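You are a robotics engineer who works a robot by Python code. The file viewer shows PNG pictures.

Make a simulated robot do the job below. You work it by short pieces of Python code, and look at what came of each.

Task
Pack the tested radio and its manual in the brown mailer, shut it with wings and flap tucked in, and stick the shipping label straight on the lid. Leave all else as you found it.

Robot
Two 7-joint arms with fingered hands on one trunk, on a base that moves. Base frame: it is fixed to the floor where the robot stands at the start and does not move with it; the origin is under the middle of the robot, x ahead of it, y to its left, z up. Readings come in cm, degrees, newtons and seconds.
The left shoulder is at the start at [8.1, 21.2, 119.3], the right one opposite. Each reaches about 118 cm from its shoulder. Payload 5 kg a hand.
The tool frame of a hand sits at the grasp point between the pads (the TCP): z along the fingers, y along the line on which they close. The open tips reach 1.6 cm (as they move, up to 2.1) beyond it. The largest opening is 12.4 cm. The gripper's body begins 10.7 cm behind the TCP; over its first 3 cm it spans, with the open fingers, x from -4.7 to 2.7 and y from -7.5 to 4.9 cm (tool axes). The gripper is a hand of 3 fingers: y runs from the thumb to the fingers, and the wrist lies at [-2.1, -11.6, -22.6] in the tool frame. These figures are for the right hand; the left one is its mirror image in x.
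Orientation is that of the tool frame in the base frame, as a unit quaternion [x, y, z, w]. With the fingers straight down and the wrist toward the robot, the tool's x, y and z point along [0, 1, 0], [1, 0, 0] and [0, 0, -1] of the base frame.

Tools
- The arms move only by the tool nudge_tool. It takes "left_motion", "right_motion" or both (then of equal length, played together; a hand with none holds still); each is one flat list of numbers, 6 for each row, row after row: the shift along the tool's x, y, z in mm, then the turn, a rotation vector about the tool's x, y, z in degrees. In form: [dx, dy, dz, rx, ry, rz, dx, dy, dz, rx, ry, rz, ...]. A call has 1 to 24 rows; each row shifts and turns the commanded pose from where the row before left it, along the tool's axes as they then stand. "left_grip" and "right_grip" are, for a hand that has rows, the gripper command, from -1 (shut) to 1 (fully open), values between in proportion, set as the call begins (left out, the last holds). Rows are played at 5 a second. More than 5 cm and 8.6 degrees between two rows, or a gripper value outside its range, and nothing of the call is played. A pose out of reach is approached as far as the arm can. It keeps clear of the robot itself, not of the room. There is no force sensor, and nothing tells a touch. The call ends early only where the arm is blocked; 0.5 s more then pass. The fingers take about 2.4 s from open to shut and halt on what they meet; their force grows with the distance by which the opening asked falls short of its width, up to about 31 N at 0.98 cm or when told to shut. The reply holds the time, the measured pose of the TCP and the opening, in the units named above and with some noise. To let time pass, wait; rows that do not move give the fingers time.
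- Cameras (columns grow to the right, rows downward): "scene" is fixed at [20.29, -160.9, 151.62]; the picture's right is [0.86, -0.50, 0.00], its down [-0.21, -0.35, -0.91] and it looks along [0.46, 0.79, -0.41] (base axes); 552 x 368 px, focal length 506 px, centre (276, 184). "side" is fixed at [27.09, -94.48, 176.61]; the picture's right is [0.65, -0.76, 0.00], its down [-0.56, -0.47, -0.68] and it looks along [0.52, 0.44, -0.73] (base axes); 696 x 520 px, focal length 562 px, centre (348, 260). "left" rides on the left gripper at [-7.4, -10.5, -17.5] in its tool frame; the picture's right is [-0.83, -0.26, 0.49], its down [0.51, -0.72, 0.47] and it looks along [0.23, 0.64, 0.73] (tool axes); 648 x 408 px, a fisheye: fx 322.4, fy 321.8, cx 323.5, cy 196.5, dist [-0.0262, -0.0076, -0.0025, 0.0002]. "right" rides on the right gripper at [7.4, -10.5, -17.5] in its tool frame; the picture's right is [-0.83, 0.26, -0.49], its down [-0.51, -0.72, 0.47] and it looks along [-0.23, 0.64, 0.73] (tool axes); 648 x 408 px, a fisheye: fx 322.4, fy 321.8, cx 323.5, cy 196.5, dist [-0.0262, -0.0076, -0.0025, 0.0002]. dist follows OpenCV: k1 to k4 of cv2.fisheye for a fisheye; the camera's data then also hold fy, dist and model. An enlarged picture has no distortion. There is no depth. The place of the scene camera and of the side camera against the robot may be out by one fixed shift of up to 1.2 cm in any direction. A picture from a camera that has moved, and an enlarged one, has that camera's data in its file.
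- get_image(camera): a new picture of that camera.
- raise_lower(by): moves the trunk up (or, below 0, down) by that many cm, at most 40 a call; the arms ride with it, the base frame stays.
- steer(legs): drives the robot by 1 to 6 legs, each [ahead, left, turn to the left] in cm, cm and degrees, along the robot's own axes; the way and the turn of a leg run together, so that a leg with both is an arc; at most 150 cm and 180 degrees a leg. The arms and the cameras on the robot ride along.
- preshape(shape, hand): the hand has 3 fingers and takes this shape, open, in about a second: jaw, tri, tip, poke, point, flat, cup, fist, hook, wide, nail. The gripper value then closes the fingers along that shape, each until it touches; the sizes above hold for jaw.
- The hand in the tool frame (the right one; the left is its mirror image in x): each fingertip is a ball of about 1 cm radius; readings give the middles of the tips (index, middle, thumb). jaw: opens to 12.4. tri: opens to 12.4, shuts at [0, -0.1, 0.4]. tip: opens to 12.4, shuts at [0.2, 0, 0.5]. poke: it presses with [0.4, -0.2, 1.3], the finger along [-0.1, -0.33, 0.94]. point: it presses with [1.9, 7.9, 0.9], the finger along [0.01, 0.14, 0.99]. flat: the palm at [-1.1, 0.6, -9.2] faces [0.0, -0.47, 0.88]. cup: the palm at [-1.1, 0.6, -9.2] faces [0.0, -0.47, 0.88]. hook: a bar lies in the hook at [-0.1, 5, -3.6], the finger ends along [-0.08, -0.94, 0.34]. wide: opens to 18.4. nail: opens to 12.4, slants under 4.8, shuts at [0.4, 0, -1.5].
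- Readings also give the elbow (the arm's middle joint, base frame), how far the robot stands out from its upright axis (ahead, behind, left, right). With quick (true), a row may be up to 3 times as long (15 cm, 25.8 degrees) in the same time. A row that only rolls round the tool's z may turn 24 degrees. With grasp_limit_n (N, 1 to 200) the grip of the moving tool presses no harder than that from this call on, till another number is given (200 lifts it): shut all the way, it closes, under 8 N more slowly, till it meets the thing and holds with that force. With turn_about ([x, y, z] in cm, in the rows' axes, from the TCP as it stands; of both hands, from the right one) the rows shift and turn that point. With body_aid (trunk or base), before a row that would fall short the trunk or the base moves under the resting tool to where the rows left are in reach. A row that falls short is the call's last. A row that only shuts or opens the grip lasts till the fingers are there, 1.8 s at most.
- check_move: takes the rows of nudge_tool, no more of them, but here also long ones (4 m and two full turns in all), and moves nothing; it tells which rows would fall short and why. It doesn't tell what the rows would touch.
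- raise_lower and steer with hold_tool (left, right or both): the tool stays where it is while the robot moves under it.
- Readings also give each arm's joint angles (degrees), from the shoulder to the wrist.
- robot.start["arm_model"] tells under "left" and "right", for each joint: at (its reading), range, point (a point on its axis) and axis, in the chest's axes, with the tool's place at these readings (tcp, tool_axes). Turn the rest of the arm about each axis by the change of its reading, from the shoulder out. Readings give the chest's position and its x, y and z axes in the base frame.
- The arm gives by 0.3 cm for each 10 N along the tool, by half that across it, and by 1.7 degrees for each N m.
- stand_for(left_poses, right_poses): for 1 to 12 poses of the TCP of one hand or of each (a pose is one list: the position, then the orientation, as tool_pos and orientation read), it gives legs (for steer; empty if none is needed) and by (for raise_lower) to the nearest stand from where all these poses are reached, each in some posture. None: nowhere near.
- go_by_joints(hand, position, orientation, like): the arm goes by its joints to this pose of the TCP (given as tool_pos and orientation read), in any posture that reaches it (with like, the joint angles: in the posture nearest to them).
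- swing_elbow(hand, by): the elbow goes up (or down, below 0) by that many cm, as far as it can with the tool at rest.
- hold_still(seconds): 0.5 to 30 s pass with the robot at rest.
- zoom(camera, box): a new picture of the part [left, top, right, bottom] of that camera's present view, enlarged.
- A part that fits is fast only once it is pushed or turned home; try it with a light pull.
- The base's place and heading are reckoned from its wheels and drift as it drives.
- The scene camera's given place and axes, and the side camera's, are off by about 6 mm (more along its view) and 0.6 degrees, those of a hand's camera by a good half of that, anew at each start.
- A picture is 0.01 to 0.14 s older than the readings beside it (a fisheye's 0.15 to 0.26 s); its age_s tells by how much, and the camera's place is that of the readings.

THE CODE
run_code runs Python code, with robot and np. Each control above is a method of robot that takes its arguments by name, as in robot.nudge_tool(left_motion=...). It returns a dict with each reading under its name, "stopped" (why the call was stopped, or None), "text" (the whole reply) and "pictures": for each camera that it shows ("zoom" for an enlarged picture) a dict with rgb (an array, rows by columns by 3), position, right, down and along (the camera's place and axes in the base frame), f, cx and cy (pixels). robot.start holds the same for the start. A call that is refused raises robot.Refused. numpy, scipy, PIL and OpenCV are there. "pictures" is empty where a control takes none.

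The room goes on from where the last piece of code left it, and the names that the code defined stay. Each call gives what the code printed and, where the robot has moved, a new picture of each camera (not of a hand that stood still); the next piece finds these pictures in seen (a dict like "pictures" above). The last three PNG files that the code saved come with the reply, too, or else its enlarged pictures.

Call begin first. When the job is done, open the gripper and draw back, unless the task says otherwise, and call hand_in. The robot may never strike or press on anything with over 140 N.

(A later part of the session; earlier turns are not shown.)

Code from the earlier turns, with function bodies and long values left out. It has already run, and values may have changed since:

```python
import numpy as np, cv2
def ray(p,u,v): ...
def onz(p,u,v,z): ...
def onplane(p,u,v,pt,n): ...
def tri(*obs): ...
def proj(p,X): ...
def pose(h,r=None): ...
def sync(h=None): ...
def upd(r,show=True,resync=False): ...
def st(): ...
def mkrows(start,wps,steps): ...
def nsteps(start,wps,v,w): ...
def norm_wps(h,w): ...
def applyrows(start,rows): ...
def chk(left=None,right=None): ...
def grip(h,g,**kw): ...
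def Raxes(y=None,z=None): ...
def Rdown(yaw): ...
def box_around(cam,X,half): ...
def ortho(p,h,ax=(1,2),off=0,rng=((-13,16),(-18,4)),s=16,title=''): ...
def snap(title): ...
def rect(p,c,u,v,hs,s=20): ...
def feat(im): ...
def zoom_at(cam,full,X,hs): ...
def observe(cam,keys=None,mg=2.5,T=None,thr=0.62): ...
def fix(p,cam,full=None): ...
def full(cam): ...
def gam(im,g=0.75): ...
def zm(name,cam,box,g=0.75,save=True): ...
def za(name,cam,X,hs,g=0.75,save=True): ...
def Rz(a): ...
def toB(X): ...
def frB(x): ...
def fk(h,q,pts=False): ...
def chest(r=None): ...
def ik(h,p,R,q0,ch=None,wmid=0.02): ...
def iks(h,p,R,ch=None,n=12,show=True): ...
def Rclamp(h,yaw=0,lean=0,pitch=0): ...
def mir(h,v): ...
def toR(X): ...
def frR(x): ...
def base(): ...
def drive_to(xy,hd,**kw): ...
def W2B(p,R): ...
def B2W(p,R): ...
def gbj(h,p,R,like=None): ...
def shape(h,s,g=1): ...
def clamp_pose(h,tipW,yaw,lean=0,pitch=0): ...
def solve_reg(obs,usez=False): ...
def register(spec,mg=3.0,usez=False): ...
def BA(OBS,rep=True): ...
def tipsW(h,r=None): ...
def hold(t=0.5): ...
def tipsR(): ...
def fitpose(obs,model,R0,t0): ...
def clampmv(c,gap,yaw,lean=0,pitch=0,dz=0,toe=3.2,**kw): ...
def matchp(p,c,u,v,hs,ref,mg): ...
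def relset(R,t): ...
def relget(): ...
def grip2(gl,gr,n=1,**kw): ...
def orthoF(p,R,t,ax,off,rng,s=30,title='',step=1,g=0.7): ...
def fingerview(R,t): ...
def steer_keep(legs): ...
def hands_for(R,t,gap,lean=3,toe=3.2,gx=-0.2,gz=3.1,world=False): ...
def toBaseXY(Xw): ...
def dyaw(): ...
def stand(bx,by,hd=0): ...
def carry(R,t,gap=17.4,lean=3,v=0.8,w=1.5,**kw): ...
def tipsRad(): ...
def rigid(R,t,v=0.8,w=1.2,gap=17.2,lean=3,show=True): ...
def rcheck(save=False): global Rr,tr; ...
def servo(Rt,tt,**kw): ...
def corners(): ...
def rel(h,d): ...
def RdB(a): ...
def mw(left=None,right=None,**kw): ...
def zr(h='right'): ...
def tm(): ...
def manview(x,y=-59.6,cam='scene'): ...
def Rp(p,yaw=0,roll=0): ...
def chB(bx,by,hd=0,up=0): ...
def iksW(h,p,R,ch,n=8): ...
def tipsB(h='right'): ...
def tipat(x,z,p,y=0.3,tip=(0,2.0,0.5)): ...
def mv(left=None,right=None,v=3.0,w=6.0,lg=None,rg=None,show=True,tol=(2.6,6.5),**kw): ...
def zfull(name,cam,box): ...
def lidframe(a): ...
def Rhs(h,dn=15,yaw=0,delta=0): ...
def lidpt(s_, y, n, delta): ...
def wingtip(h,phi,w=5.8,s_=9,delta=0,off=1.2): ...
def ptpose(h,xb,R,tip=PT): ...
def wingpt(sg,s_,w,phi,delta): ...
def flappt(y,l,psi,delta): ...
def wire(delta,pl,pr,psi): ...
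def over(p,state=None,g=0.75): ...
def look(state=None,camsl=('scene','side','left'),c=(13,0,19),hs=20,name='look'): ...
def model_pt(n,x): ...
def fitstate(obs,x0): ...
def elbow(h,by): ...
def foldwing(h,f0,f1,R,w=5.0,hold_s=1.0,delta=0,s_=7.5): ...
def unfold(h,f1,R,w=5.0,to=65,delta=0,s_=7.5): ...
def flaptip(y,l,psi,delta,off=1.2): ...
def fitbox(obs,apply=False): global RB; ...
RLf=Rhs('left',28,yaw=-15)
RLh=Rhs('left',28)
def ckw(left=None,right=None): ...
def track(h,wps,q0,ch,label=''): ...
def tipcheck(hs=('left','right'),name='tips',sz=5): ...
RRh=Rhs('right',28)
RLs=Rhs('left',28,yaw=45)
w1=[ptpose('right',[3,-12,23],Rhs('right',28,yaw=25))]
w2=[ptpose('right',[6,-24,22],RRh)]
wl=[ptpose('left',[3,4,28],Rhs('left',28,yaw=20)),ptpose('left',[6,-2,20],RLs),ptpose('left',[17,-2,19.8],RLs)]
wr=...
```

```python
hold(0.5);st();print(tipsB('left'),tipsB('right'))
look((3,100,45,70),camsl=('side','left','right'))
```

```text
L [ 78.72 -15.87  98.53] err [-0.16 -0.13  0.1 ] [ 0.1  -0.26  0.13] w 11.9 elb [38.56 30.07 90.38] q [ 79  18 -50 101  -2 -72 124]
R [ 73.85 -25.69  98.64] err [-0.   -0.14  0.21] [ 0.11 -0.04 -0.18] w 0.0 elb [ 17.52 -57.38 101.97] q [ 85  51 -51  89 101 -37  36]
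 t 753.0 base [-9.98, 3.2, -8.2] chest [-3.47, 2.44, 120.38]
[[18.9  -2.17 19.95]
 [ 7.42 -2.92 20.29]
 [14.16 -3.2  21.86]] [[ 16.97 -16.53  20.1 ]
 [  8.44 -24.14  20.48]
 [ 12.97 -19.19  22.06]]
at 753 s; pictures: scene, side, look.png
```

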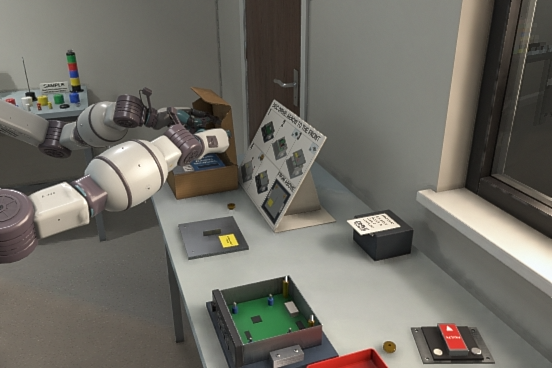

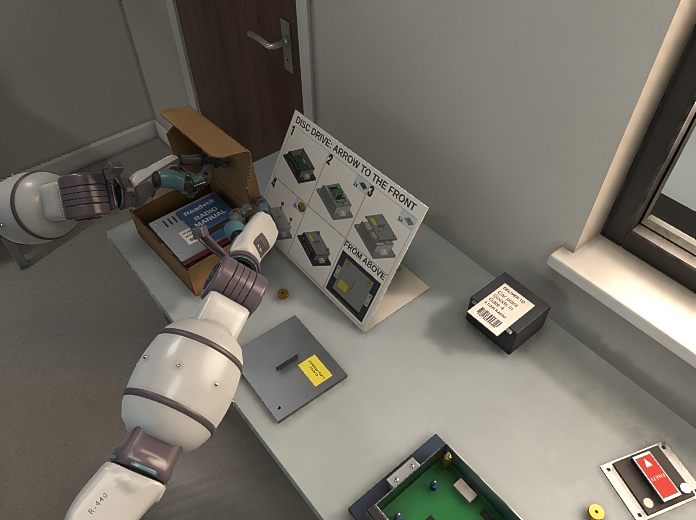

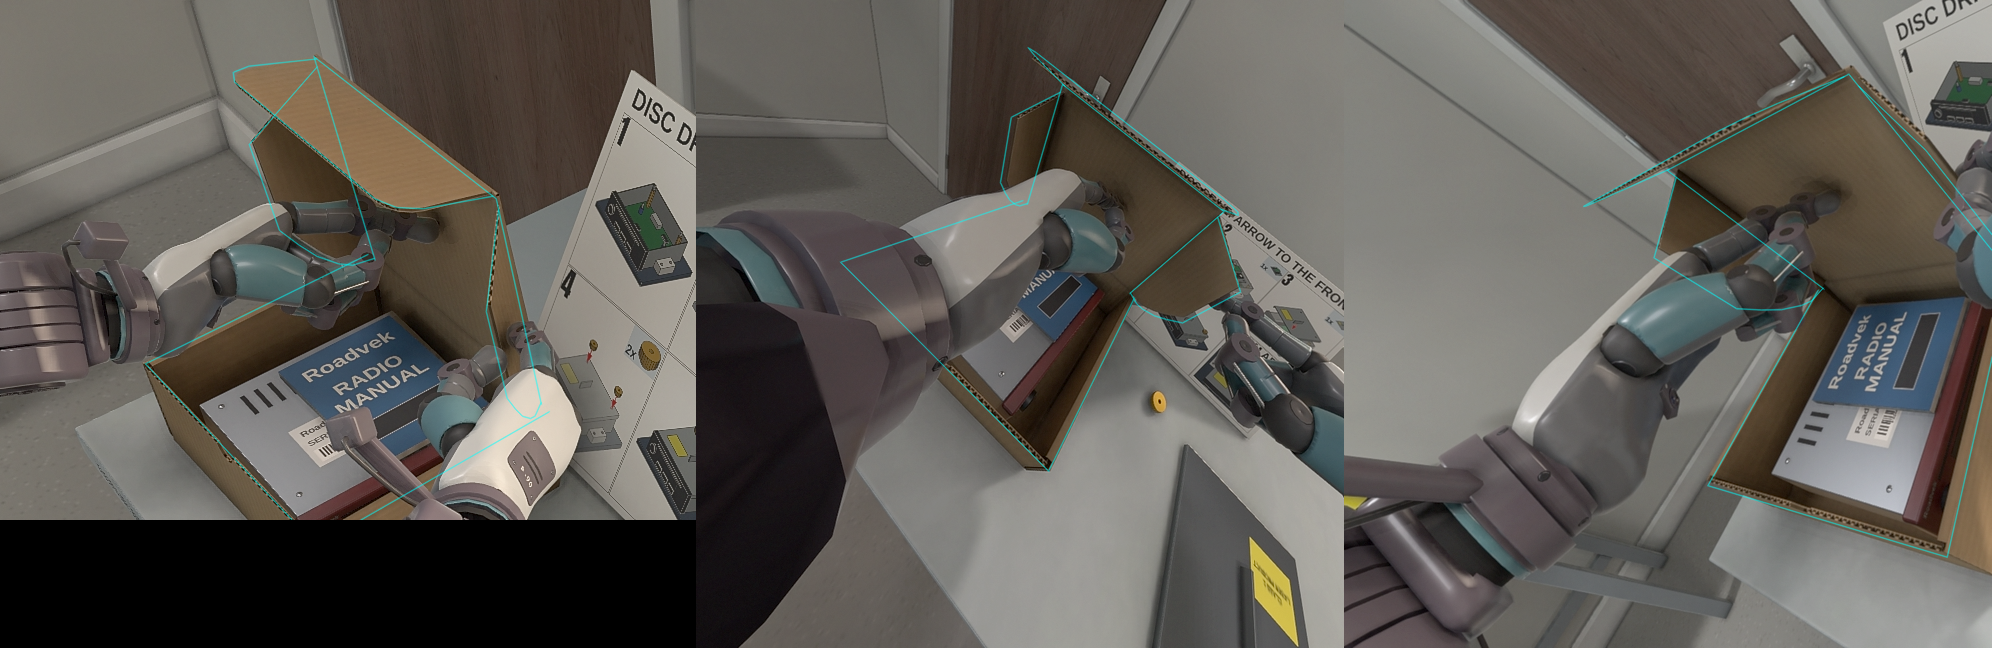

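```python
wr=[ptpose('right',wingtip('right',f,w=w,s_=11.5,delta=2,off=1.1),RRh) for f,w in ((58,5.4),(70,5.2),(82,5.0),(92,4.8),(101,4.6))]
mw(right=wr,v=0.5);hold(0.5)
print(tipsB('left'),tipsB('right'))
look((2,100,100,70),camsl=('side','left','right'),hs=15,c=(15,-3,18))
```

```text
L [ 78.71 -15.9   98.52] err [-0.17 -0.16  0.09] [ 0.2  -0.2   0.01] w 0.0 elb [38.56 30.07 90.38] q [ 79  18 -50 101  -2 -72 124]
R [ 72.76 -21.12  98.51] err [ 0.18 -0.13  0.25] [ 0.18 -0.03 -0.35] w 0.0 elb [ 18.22 -57.44 101.62] q [ 85  50 -54  94  94 -34  45]
 t 756.1 base [-9.98, 3.2, -8.2] chest [-3.48, 2.43, 120.38]
[[18.9  -2.16 19.96]
 [ 7.43 -2.95 20.3 ]
 [14.16 -3.24 21.85]] [[ 15.32 -12.13  19.97]
 [  6.79 -19.74  20.35]
 [ 11.31 -14.79  21.93]]
at 757 s; pictures: scene, right, left, side, look.png
```

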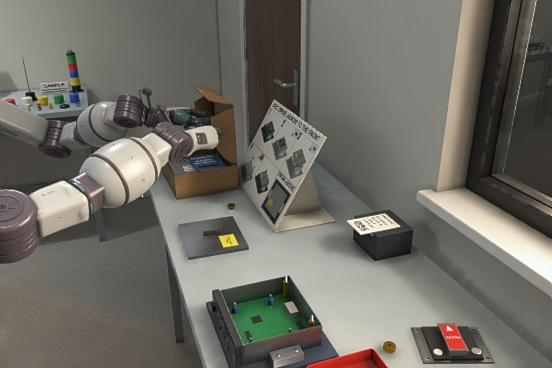

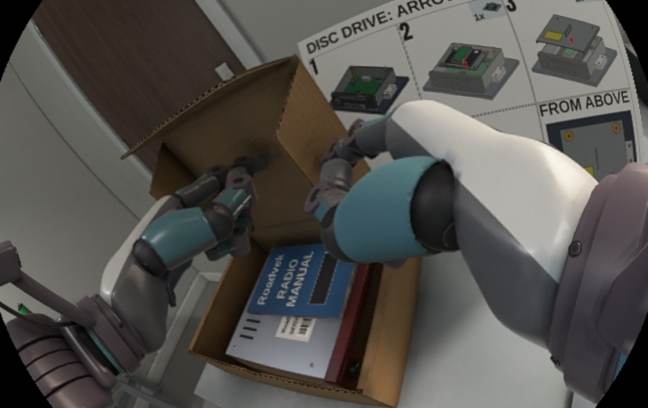

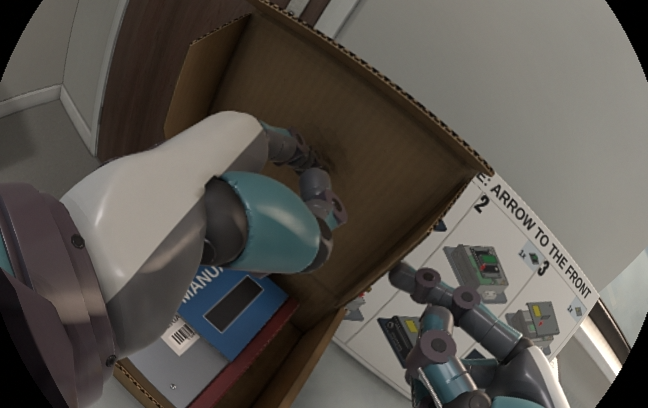

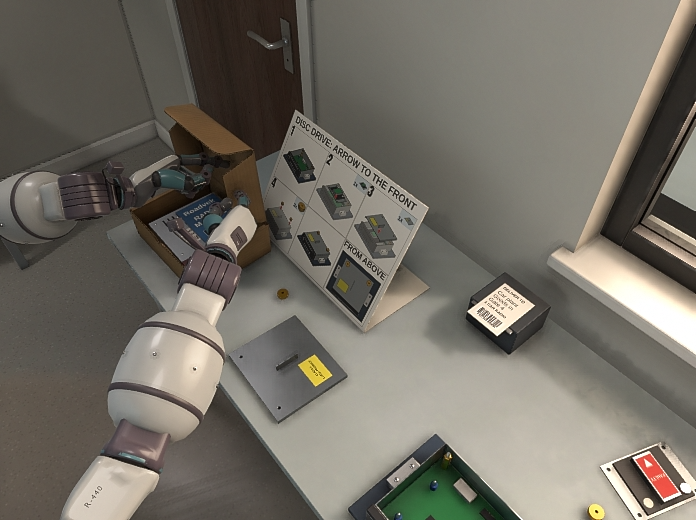

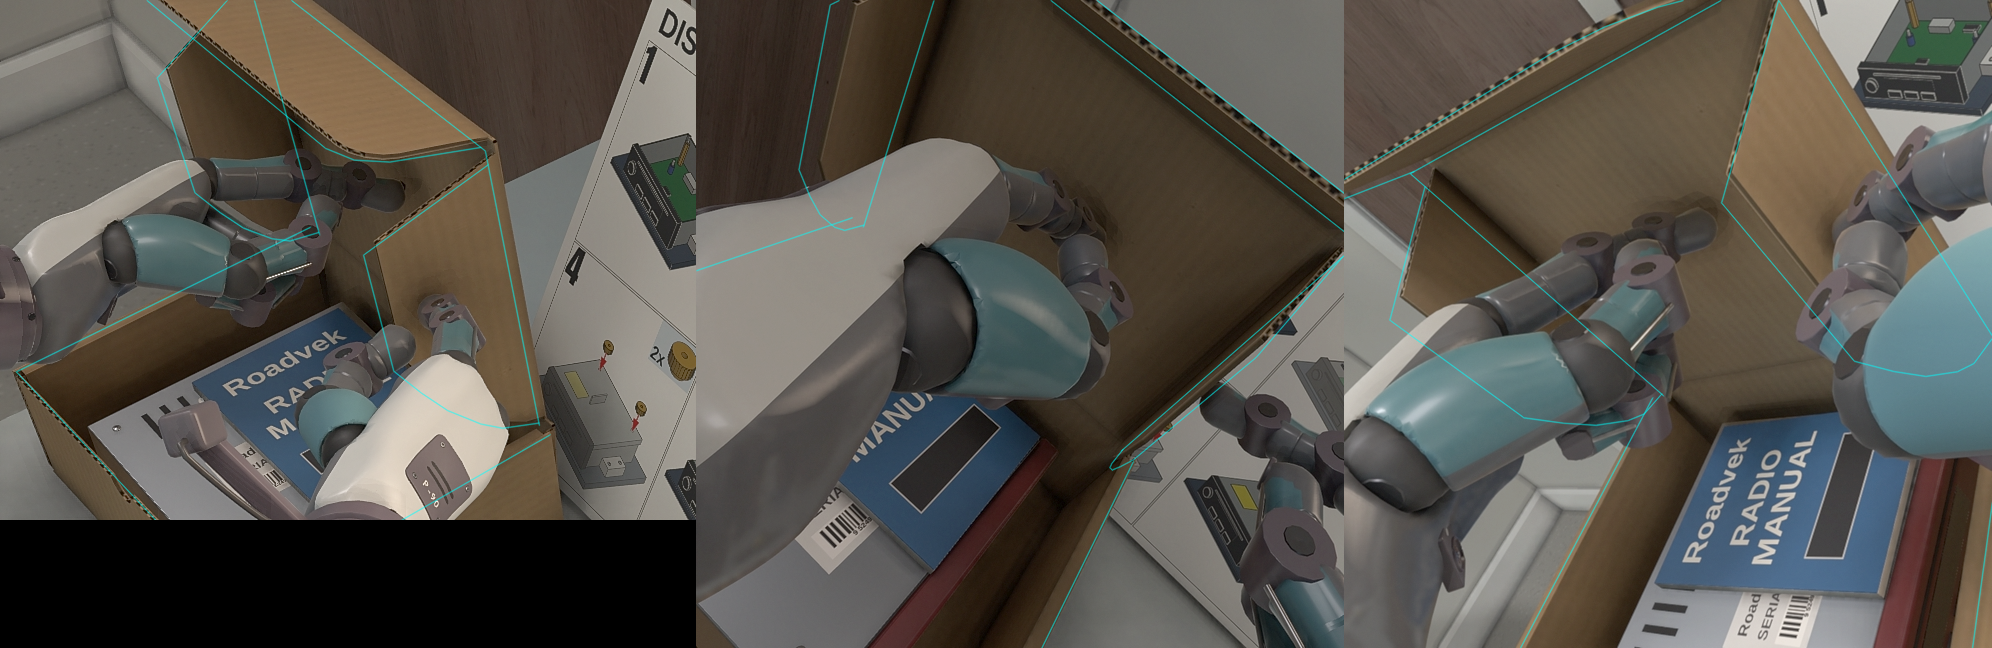

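```python
fitstate([('RA',v_side,374,243),('RA',v_right,385,174),('LA',v_side,165,68),('LA',v_right,92,170),('lidR',v_side,493,143)],[0,100,100,70])
wl=[ptpose('left',[6,-1,20.5],RLs),ptpose('left',[4,8,25],Rhs('left',28,yaw=20)),ptpose('left',[7,17,27.5],RLh),ptpose('left',[23.6,16.5,26.5],RLf),ptpose('left',lidpt(18,10,3.0,0),RLf)]
print(ckw(left=wl)); mw(left=wl,v=2.0)
print(tipsB('left'),tipsB('right'))
look((0,100,100,70),camsl=('scene','side','right'),hs=18,c=(15,0,20))
```

```text
state lid,wingL,wingR,flap [ -2.32 122.91  99.46  70.  ] rms 2.34
every row is in reach
left fingertips at the last pose, as now bent (base frame): [[91.3, -0.5, 106.7], [86.1, 9.9, 107.0], [88.5, 3.5, 108.5]]
True
L [ 84.38   3.31 105.05] err [-0.03 -0.17  0.12] [0.19 0.03 0.12] w 0.0 elb [ 42.01  43.42 103.25] q [ 94  36 -44  67 108 -59  19]
R [ 72.63 -21.    98.43] err [ 0.05 -0.01  0.17] [ 0.22 -0.02 -0.07] w 0.0 elb [ 17.94 -57.35 101.92] q [ 86  50 -55  94  94 -33  45]
 t 764.3 base [-9.98, 3.2, -8.2] chest [-3.49, 2.4, 120.17]
[[23.3   9.89 26.44]
 [16.86 19.42 26.85]
 [19.99 13.44 28.36]] [[ 15.12 -12.04  19.88]
 [  6.65 -19.65  20.26]
 [ 11.16 -14.7   21.84]]
at 764 s; pictures: scene, left, side, look.png
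```

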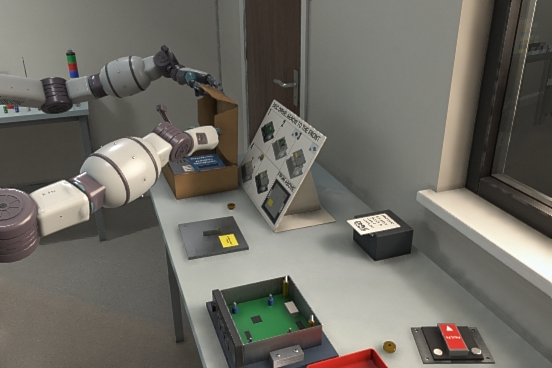

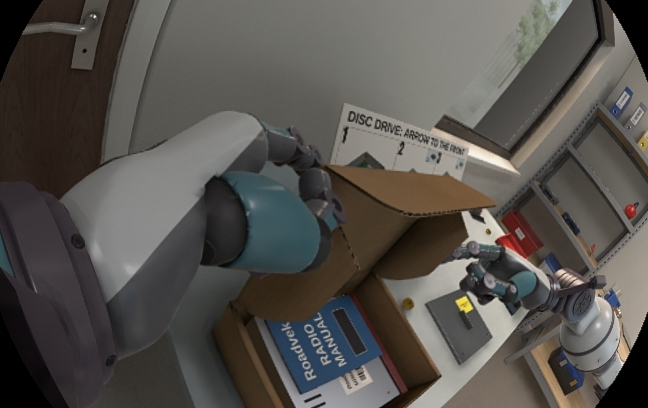

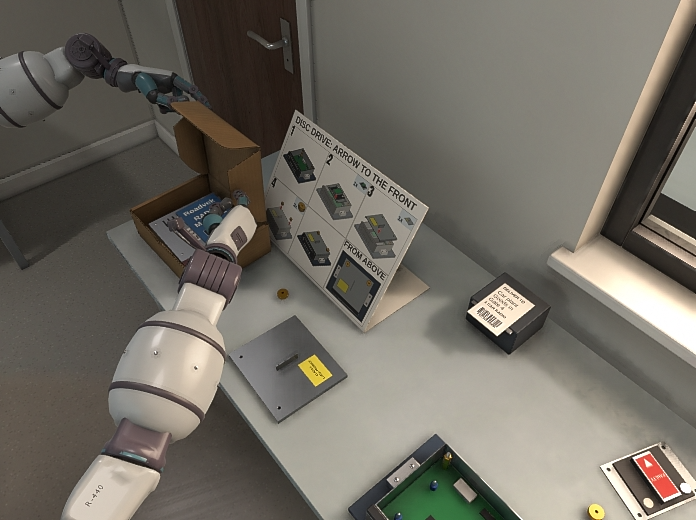

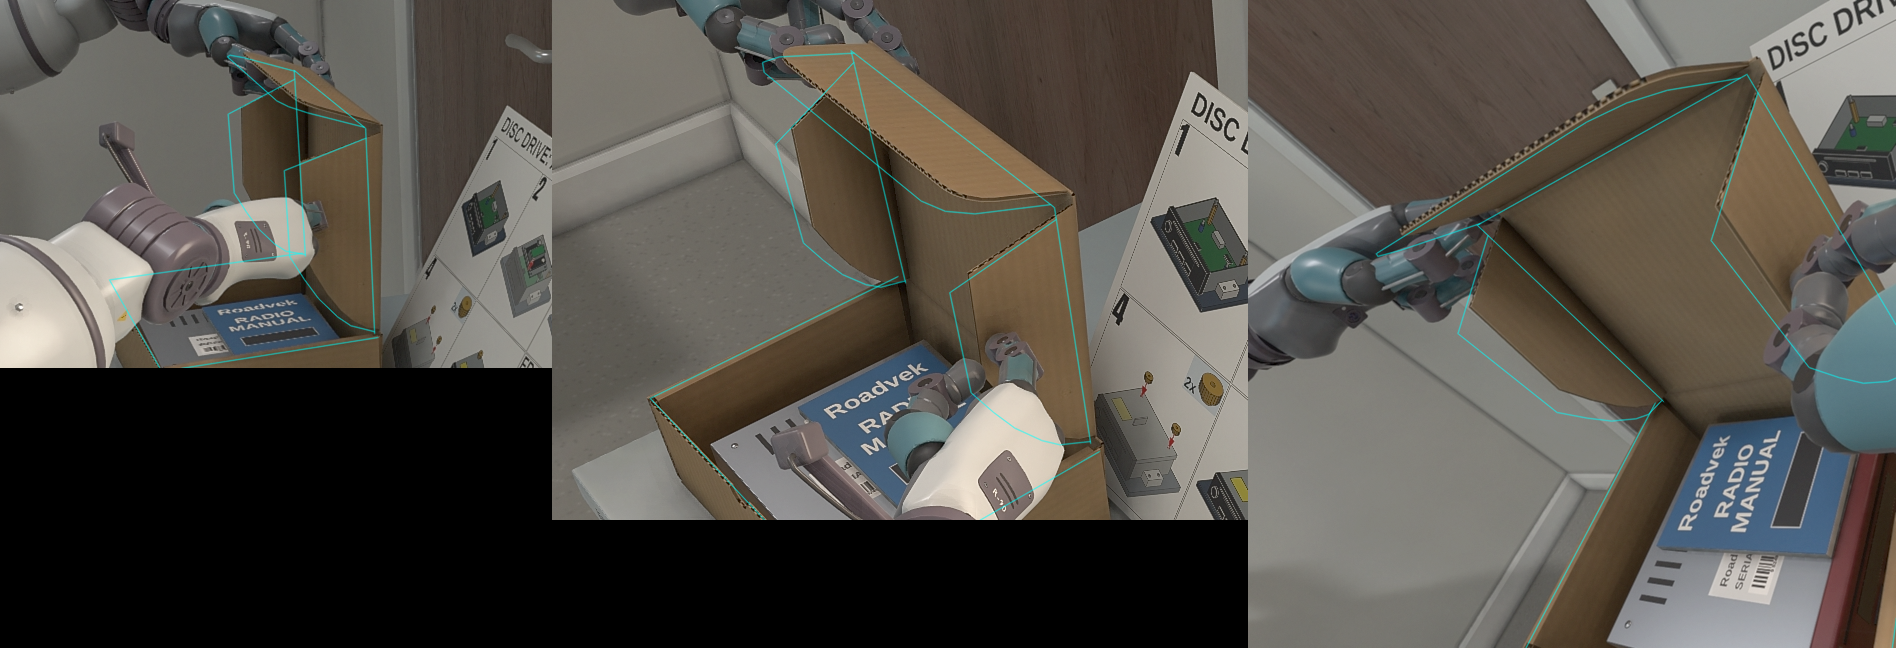

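```python
mw(left=[ptpose('left',lidpt(18,10,1.2,d),RLf) for d in (-3,2)],v=0.5,show=False)
def both(d0,d1,phi=101,w=4.6,s_=11.5,sl=18,yl=10,v=0.7):
    ds=np.linspace(d0,d1,max(2,int(np.ceil(abs(d1-d0)/4))+1))[1:]
    L=[ptpose('left',lidpt(sl,yl,1.2,d),RLf) for d in ds];R_=[ptpose('right',wingtip('right',phi,w=w,s_=s_,delta=d,off=1.1),RRh) for d in ds]
    assert ckw(left=L,right=R_)
    mw(left=L,right=R_,v=v)
both(2,30);hold(0.5)
print(tipsB('left'),tipsB('right'))
look((30,100,100,70),camsl=('side','left','right'),hs=16,c=(11,0,14))
```

```text
every row is in reach
left fingertips at the last pose, as now bent (base frame): [[80.5, 0.9, 104.7], [75.3, 11.2, 105.1], [77.7, 4.9, 106.7]]
right fingertips at the last pose, as now bent (base frame): [[75.7, -20.3, 96.3], [66.4, -27.0, 96.7], [71.5, -22.6, 98.2]]
L [ 73.63   4.68 103.14] err [ 0.09 -0.19  0.02] [ 0.05 -0.11  0.3 ] w 0.0 elb [ 34.9   51.64 100.88] q [ 84  47 -44  90 107 -51  28]
R [ 68.04 -20.42  94.56] err [ 0.14 -0.04  0.03] [ 0.22  0.06 -0.21] w 11.89 elb [ 13.89 -59.08 101.32] q [ 80  54 -55 101  91 -29  48]
 t 769.3 base [-9.98, 3.2, -8.2] chest [-3.45, 2.38, 120.15]
[[12.47  9.84 24.61]
 [ 6.02 19.42 24.94]
 [ 9.15 13.43 26.47]] [[ 10.51 -12.09  15.98]
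 [  2.01 -19.65  16.43]
 [  6.54 -14.71  18.01]]
at 770 s; pictures: scene, right, left, side, look.png
```

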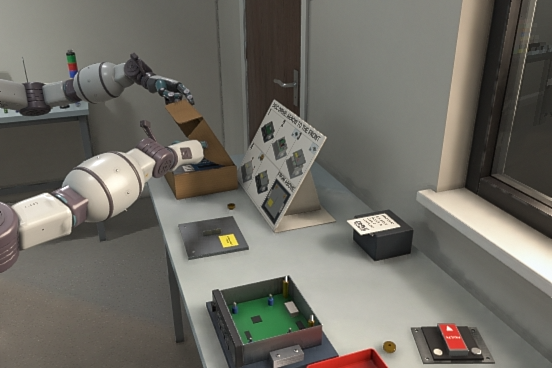

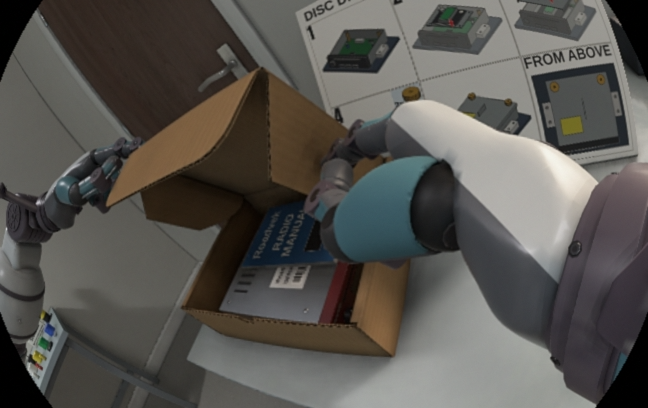

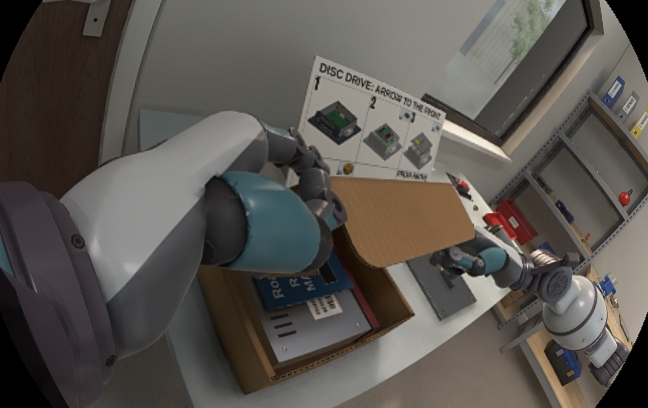

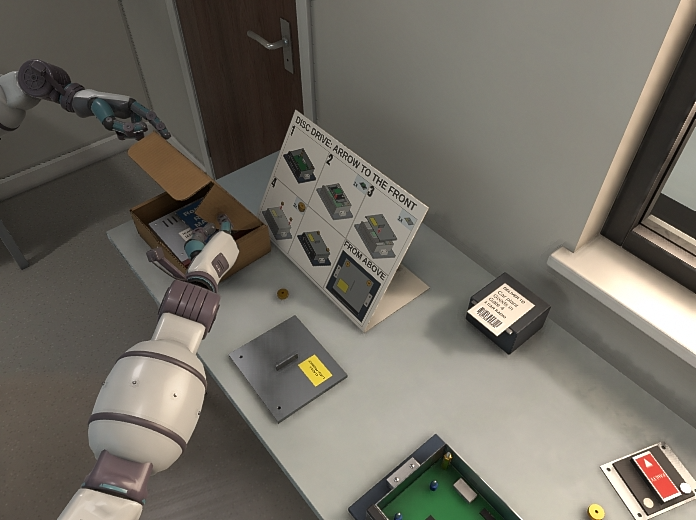

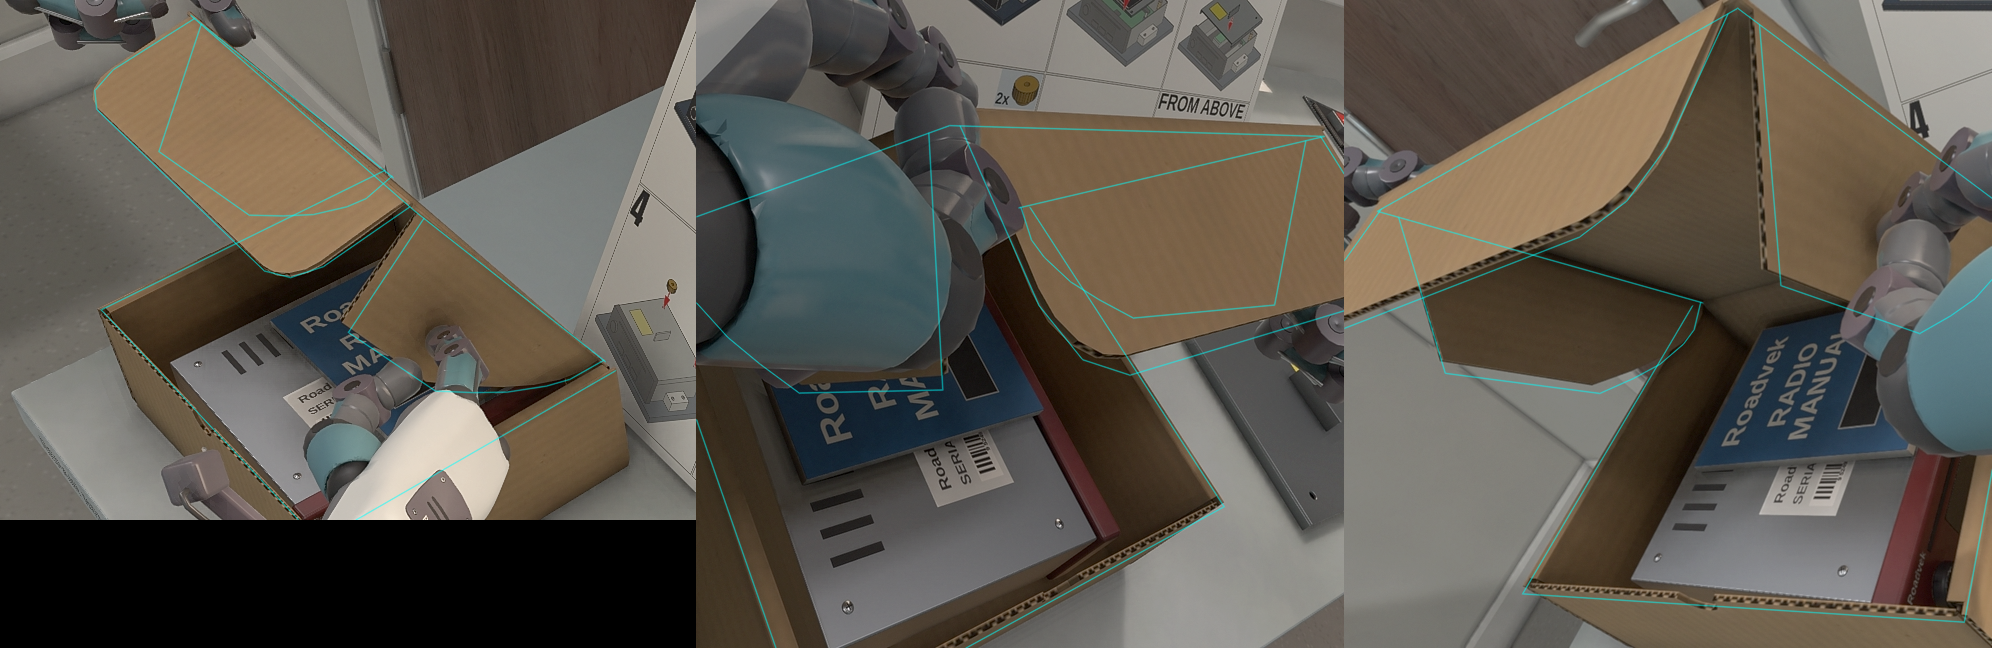

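```python
both(30,43,phi=100);hold(0.5)
look((43,100,100,70),camsl=('side','left','right'),hs=14,c=(11,0,11),name='lookA')
both(43,54,phi=100,w=4.4,s_=11.8,v=0.5);hold(0.5)
print(tipsB('left'),tipsB('right'))
look((54,100,100,70),camsl=('side','left','right'),hs=14,c=(9,0,11))
```

```text
every row is in reach
left fingertips at the last pose, as now bent (base frame): [[77.1, 1.3, 102.6], [71.9, 11.7, 102.9], [74.3, 5.3, 104.5]]
right fingertips at the last pose, as now bent (base frame): [[74.3, -20.2, 93.9], [64.9, -26.8, 94.3], [70.0, -22.4, 95.8]]
L [ 70.34   5.07 101.01] err [ 0.21 -0.24  0.09] [ 0.17 -0.1   0.2 ] w 11.89 elb [32.54 54.09 99.77] q [ 80  50 -43  96 106 -48  30]
R [ 66.54 -20.19  92.3 ] err [0.09 0.09 0.18] [0.11 0.01 0.04] w 0.0 elb [ 12.77 -59.37 100.47] q [ 78  55 -55 102  91 -27  47]
 t 771.8 base [-9.98, 3.2, -8.2] chest [-3.48, 2.4, 120.15]
every row is in reach
left fingertips at the last pose, as now bent (base frame): [[74.5, 1.7, 100.2], [69.5, 12.0, 100.5], [71.8, 5.6, 102.0]]
right fingertips at the last pose, as now bent (base frame): [[73.5, -20.2, 91.9], [64.0, -26.8, 92.4], [69.1, -22.4, 93.9]]
L [67.76  5.41 98.54] err [ 0.07 -0.21  0.05] [ 0.17 -0.1   0.2 ] w 0.01 elb [30.35 55.76 99.26] q [ 76  53 -43 100 107 -45  29]
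R [ 65.61 -20.07  90.32] err [0.07 0.13 0.11] [ 0.28 -0.1  -0.11] w 11.92 elb [ 12.11 -59.61 100.42] q [ 76  56 -56 103  91 -25  46]
 t 774.5 base [-9.98, 3.2, -8.2] chest [-3.46, 2.39, 120.13]
[[ 6.42  9.84 19.95]
 [ 0.11 19.38 20.33]
 [ 3.24 13.4  21.86]] [[  7.97 -11.97  11.87]
 [ -0.45 -19.61  12.16]
 [  4.06 -14.66  13.75]]
at 775 s; pictures: scene, right, left, side, lookA.png, look.png
```

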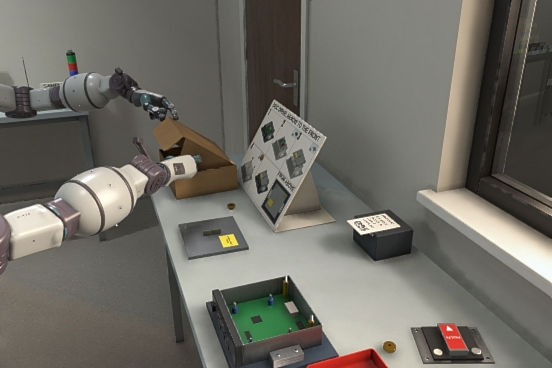

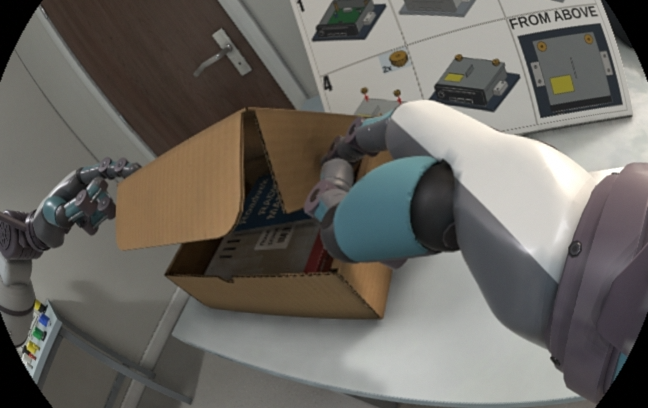

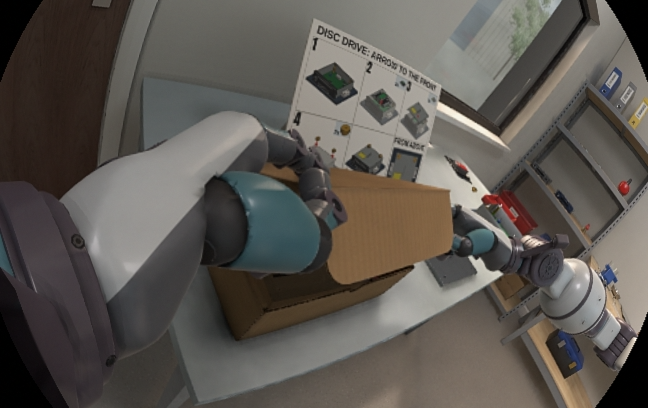

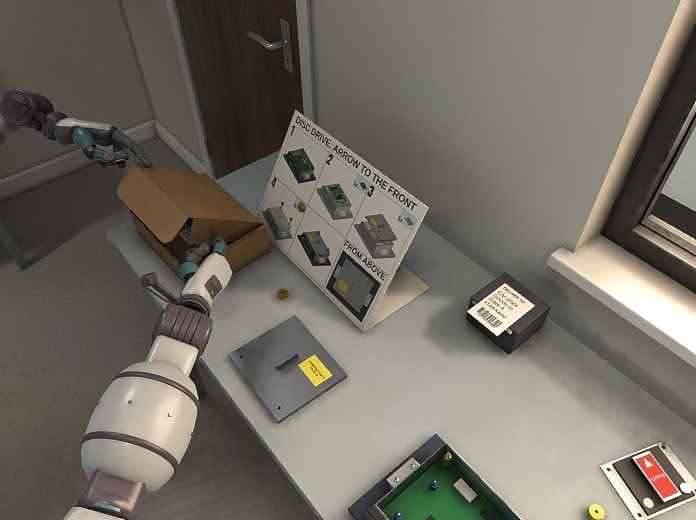

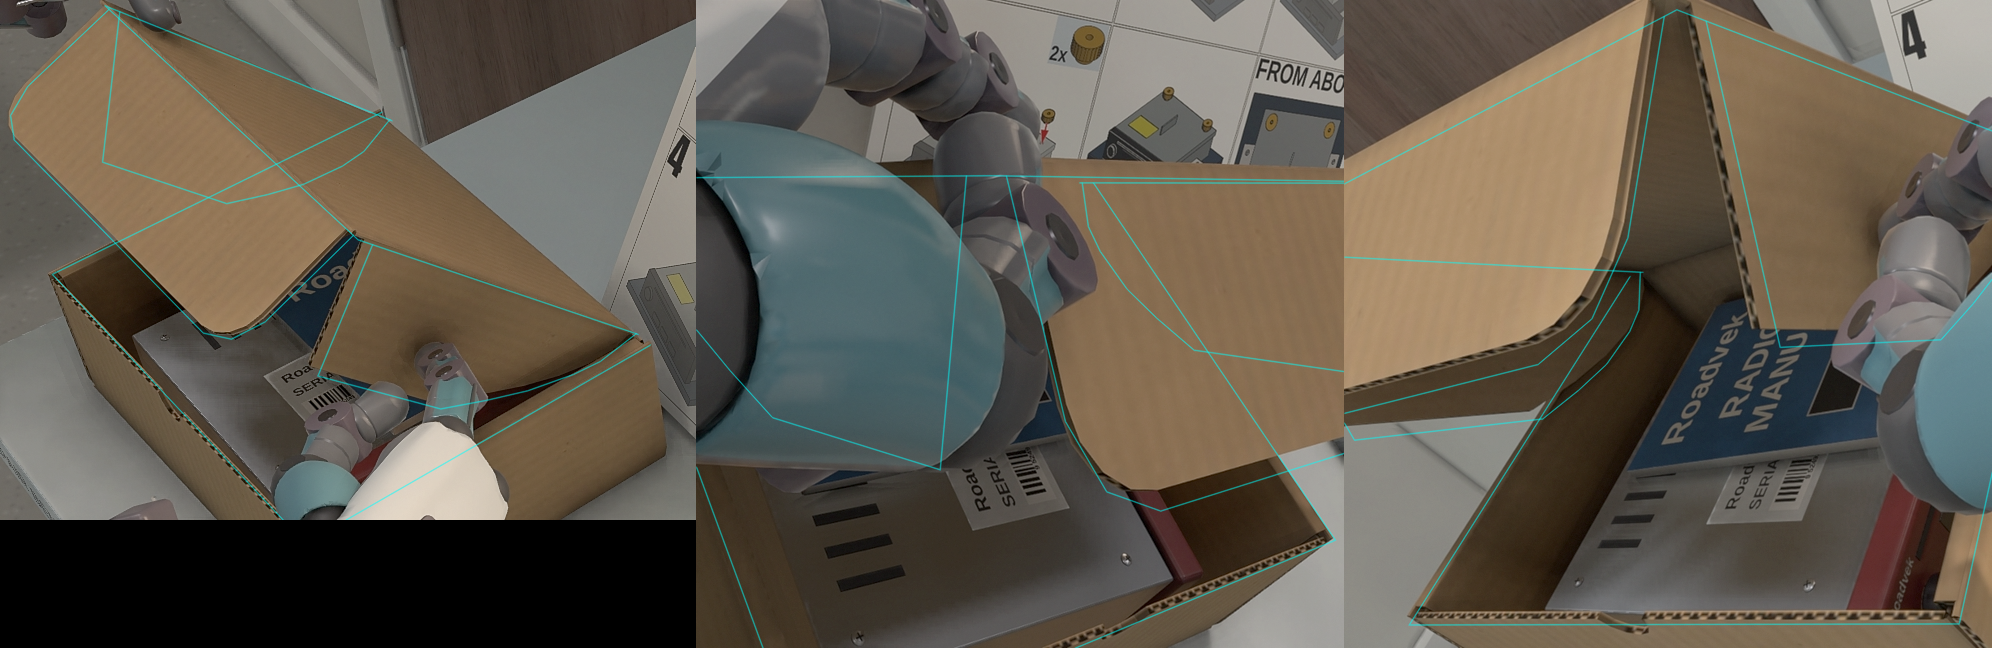

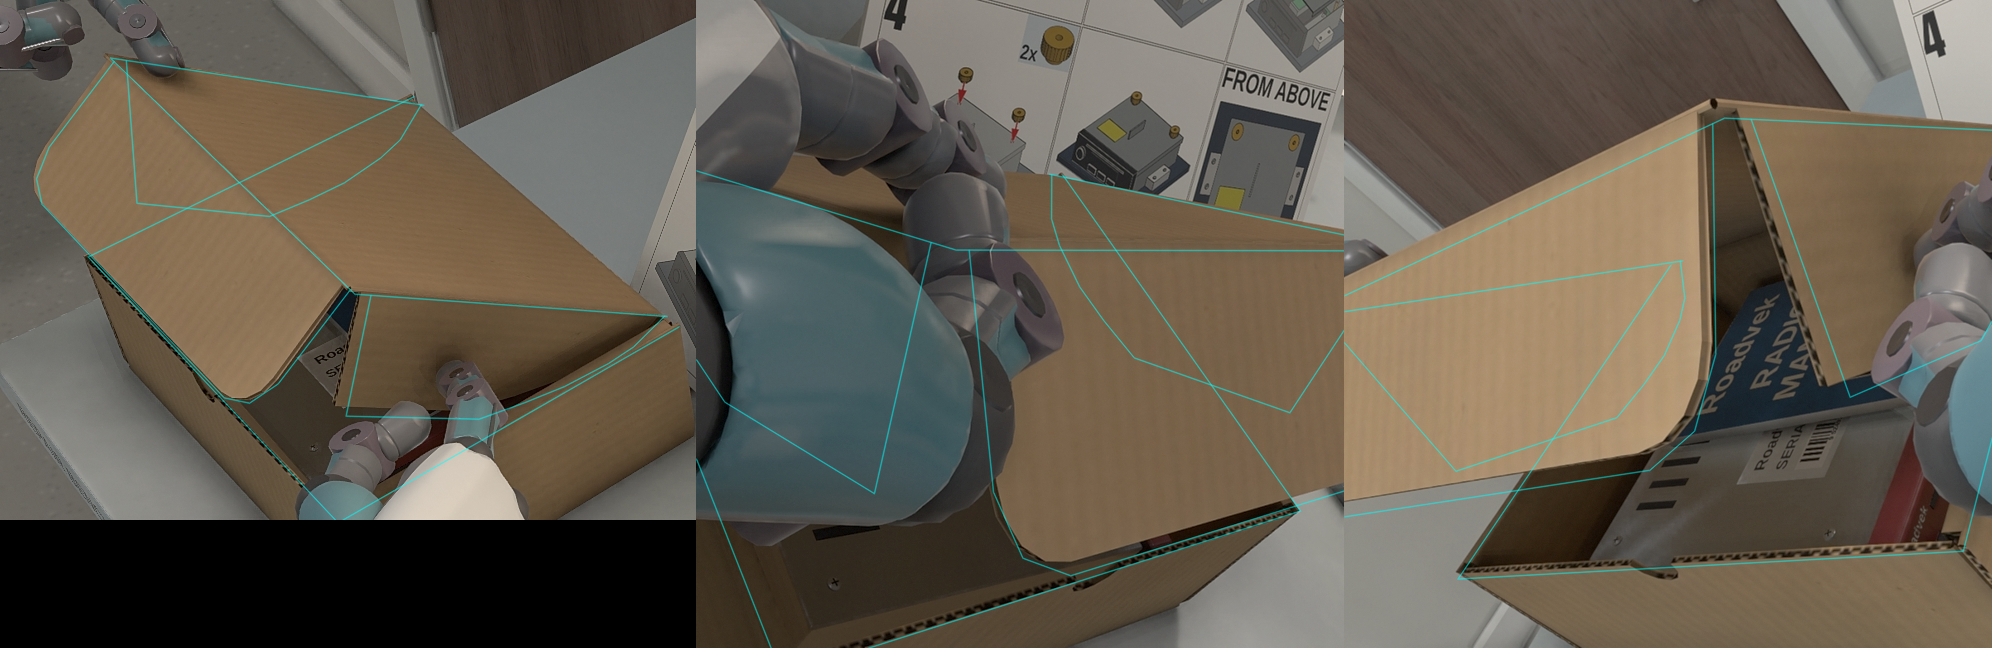

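```python
both(54,61,phi=99,w=3.8,s_=12.3,v=0.4);hold(0.5)
x0=wingtip('right',99,w=3.8,s_=12.3,delta=61,off=1.1);print(x0)
mw(right=[ptpose('right',x0+[0,-1.6,0.2],RRh)],v=0.25,show=False);hold(0.5)
mw(right=[ptpose('right',x0+[-1,-5,2],RRh)],v=1);hold(0.5)
print(tipsB('left'),tipsB('right'))
look((61,100,90,70),camsl=('side','left','right'),hs=14,c=(8,0,11))
```

```text
every row is in reach
left fingertips at the last pose, as now bent (base frame): [[73.3, 1.9, 98.3], [68.2, 12.2, 98.7], [70.6, 5.8, 100.3]]
right fingertips at the last pose, as now bent (base frame): [[72.9, -20.3, 91.3], [63.5, -26.9, 91.6], [68.6, -22.5, 93.2]]
L [66.47  5.5  96.78] err [ 0.07 -0.29  0.07] [ 0.17 -0.1   0.2 ] w 0.01 elb [28.76 56.4  98.82] q [ 74  53 -43 101 107 -43  28]
R [ 65.06 -20.3   89.44] err [-0.01  0.01 -0.02] [ 0.11  0.09 -0.09] w 0.02 elb [ 11.57 -59.46  99.74] q [ 75  56 -56 103  91 -24  45]
 t 776.7 base [-9.98, 3.2, -8.2] chest [-3.45, 2.39, 120.13]
[  7.64 -12.29  10.83]
L [66.44  5.54 96.73] err [ 0.04 -0.25  0.02] [ 0.06 -0.05  0.08] w 0.02 elb [29.08 56.37 98.65] q [ 74  53 -43 101 107 -43  28]
R [ 63.46 -25.03  91.63] err [0.02 0.11 0.17] [0.11 0.01 0.04] w 0.02 elb [  8.2  -61.65 101.69] q [ 74  61 -52 104 102 -26  36]
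 t 780.9 base [-9.98, 3.21, -8.2] chest [-3.3, 2.31, 120.01]
[[ 5.23  9.72 18.26]
 [-1.19 19.35 18.53]
 [ 1.94 13.37 20.06]] [[  6.58 -17.1   13.07]
 [ -1.9  -24.81  13.45]
 [  2.61 -19.85  15.02]]
at 781 s; pictures: scene, right, left, side, look.png
```

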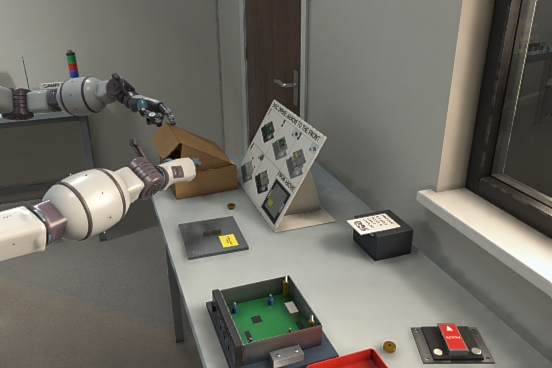

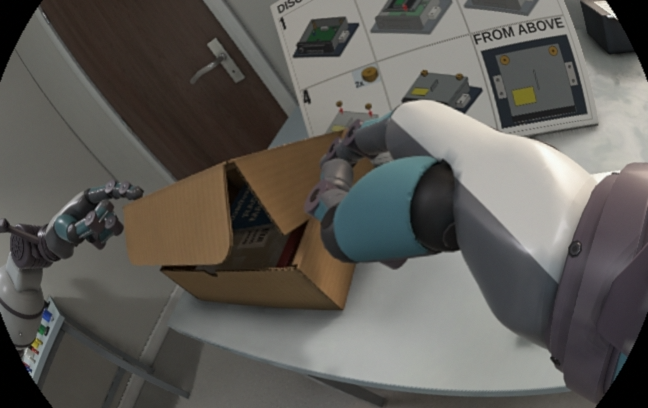

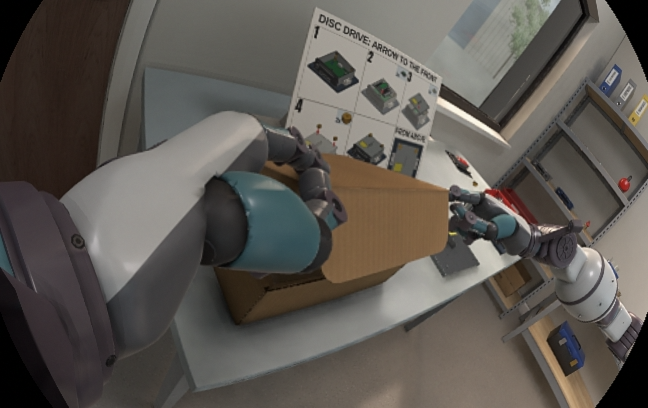

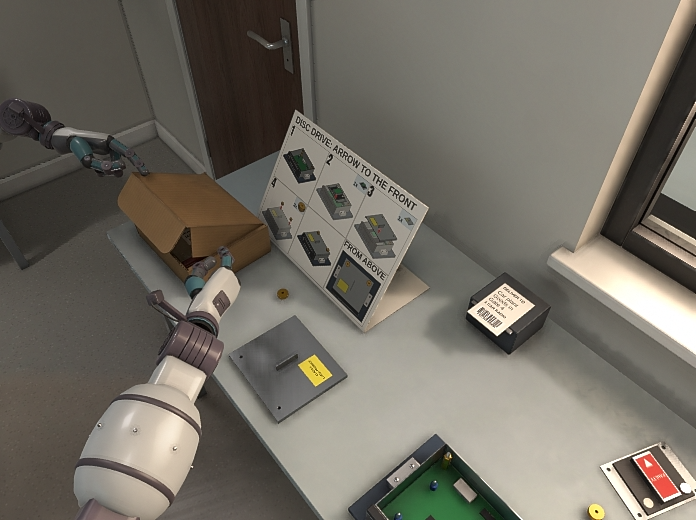

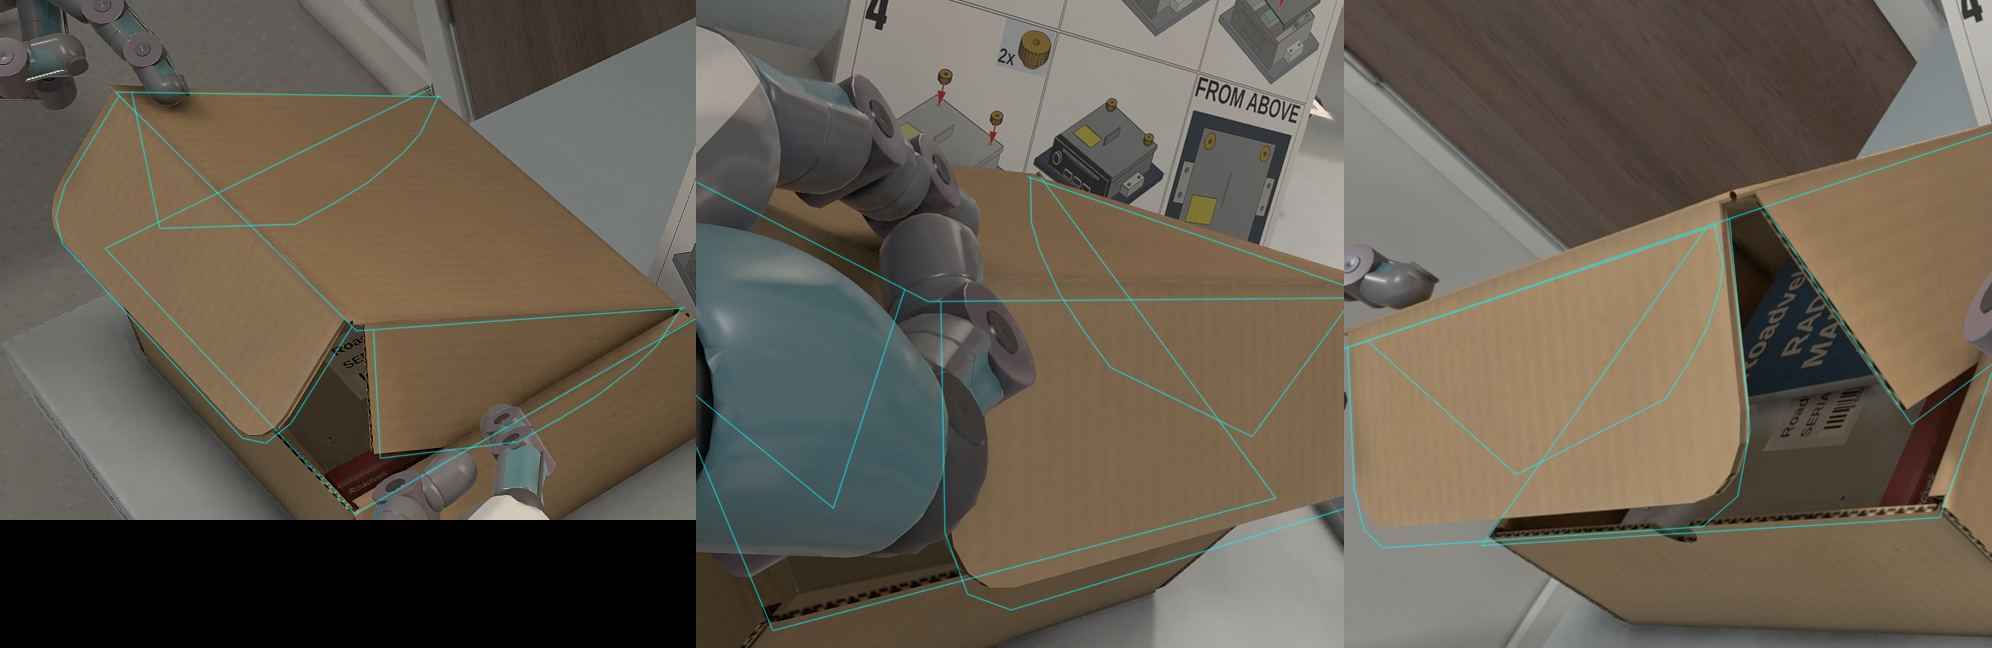

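```python
RRf=Rhs('right',28,yaw=35)
wr=[ptpose('right',[-5,-18,15],RRh),ptpose('right',[-7,-8,17],Rhs('right',28,yaw=20)),ptpose('right',[-5.5,-0.3,17.5],RRf),ptpose('right',flaptip(-0.3,5.5,62,61,1.4),RRf)]
chkp=[ptpose('right',flaptip(-0.3,5.5,p,d,1.1),RRf) for p,d in ((85,62),(110,63),(110,72))]
assert ckw(right=wr+chkp)
mw(right=wr,v=1.8);hold(0.5)
print(tipsB('left'),tipsB('right'))
look((60,100,90,70),camsl=('scene','side','left'),hs=12,c=(3,0,12))
```

```text
every row is in reach
right fingertips at the last pose, as now bent (base frame): [[67.3, -7.4, 89.4], [55.8, -7.4, 89.7], [62.5, -6.8, 91.3]]
L [66.46  5.52 96.73] err [ 0.06 -0.27  0.02] [ 0.06 -0.05  0.08] w 11.93 elb [29.08 56.37 98.65] q [ 74  53 -43 101 107 -43  28]
R [58.04 -2.52 94.77] err [-0.    0.13  0.01] [ 0.16 -0.05  0.46] w 0.02 elb [ 14.41 -43.49  82.45] q [ 59  30 -47 132  -2 -74 118]
 t 786.5 base [-9.98, 3.21, -8.2] chest [-3.3, 2.31, 120.06]
[[ 5.22  9.71 18.25]
 [-1.19 19.34 18.52]
 [ 1.93 13.35 20.05]] [[ -2.5    0.07  16.36]
 [-13.86  -1.46  16.74]
 [ -7.33   0.07  18.31]]
at 787 s; pictures: scene, right, left, side, look.png
```

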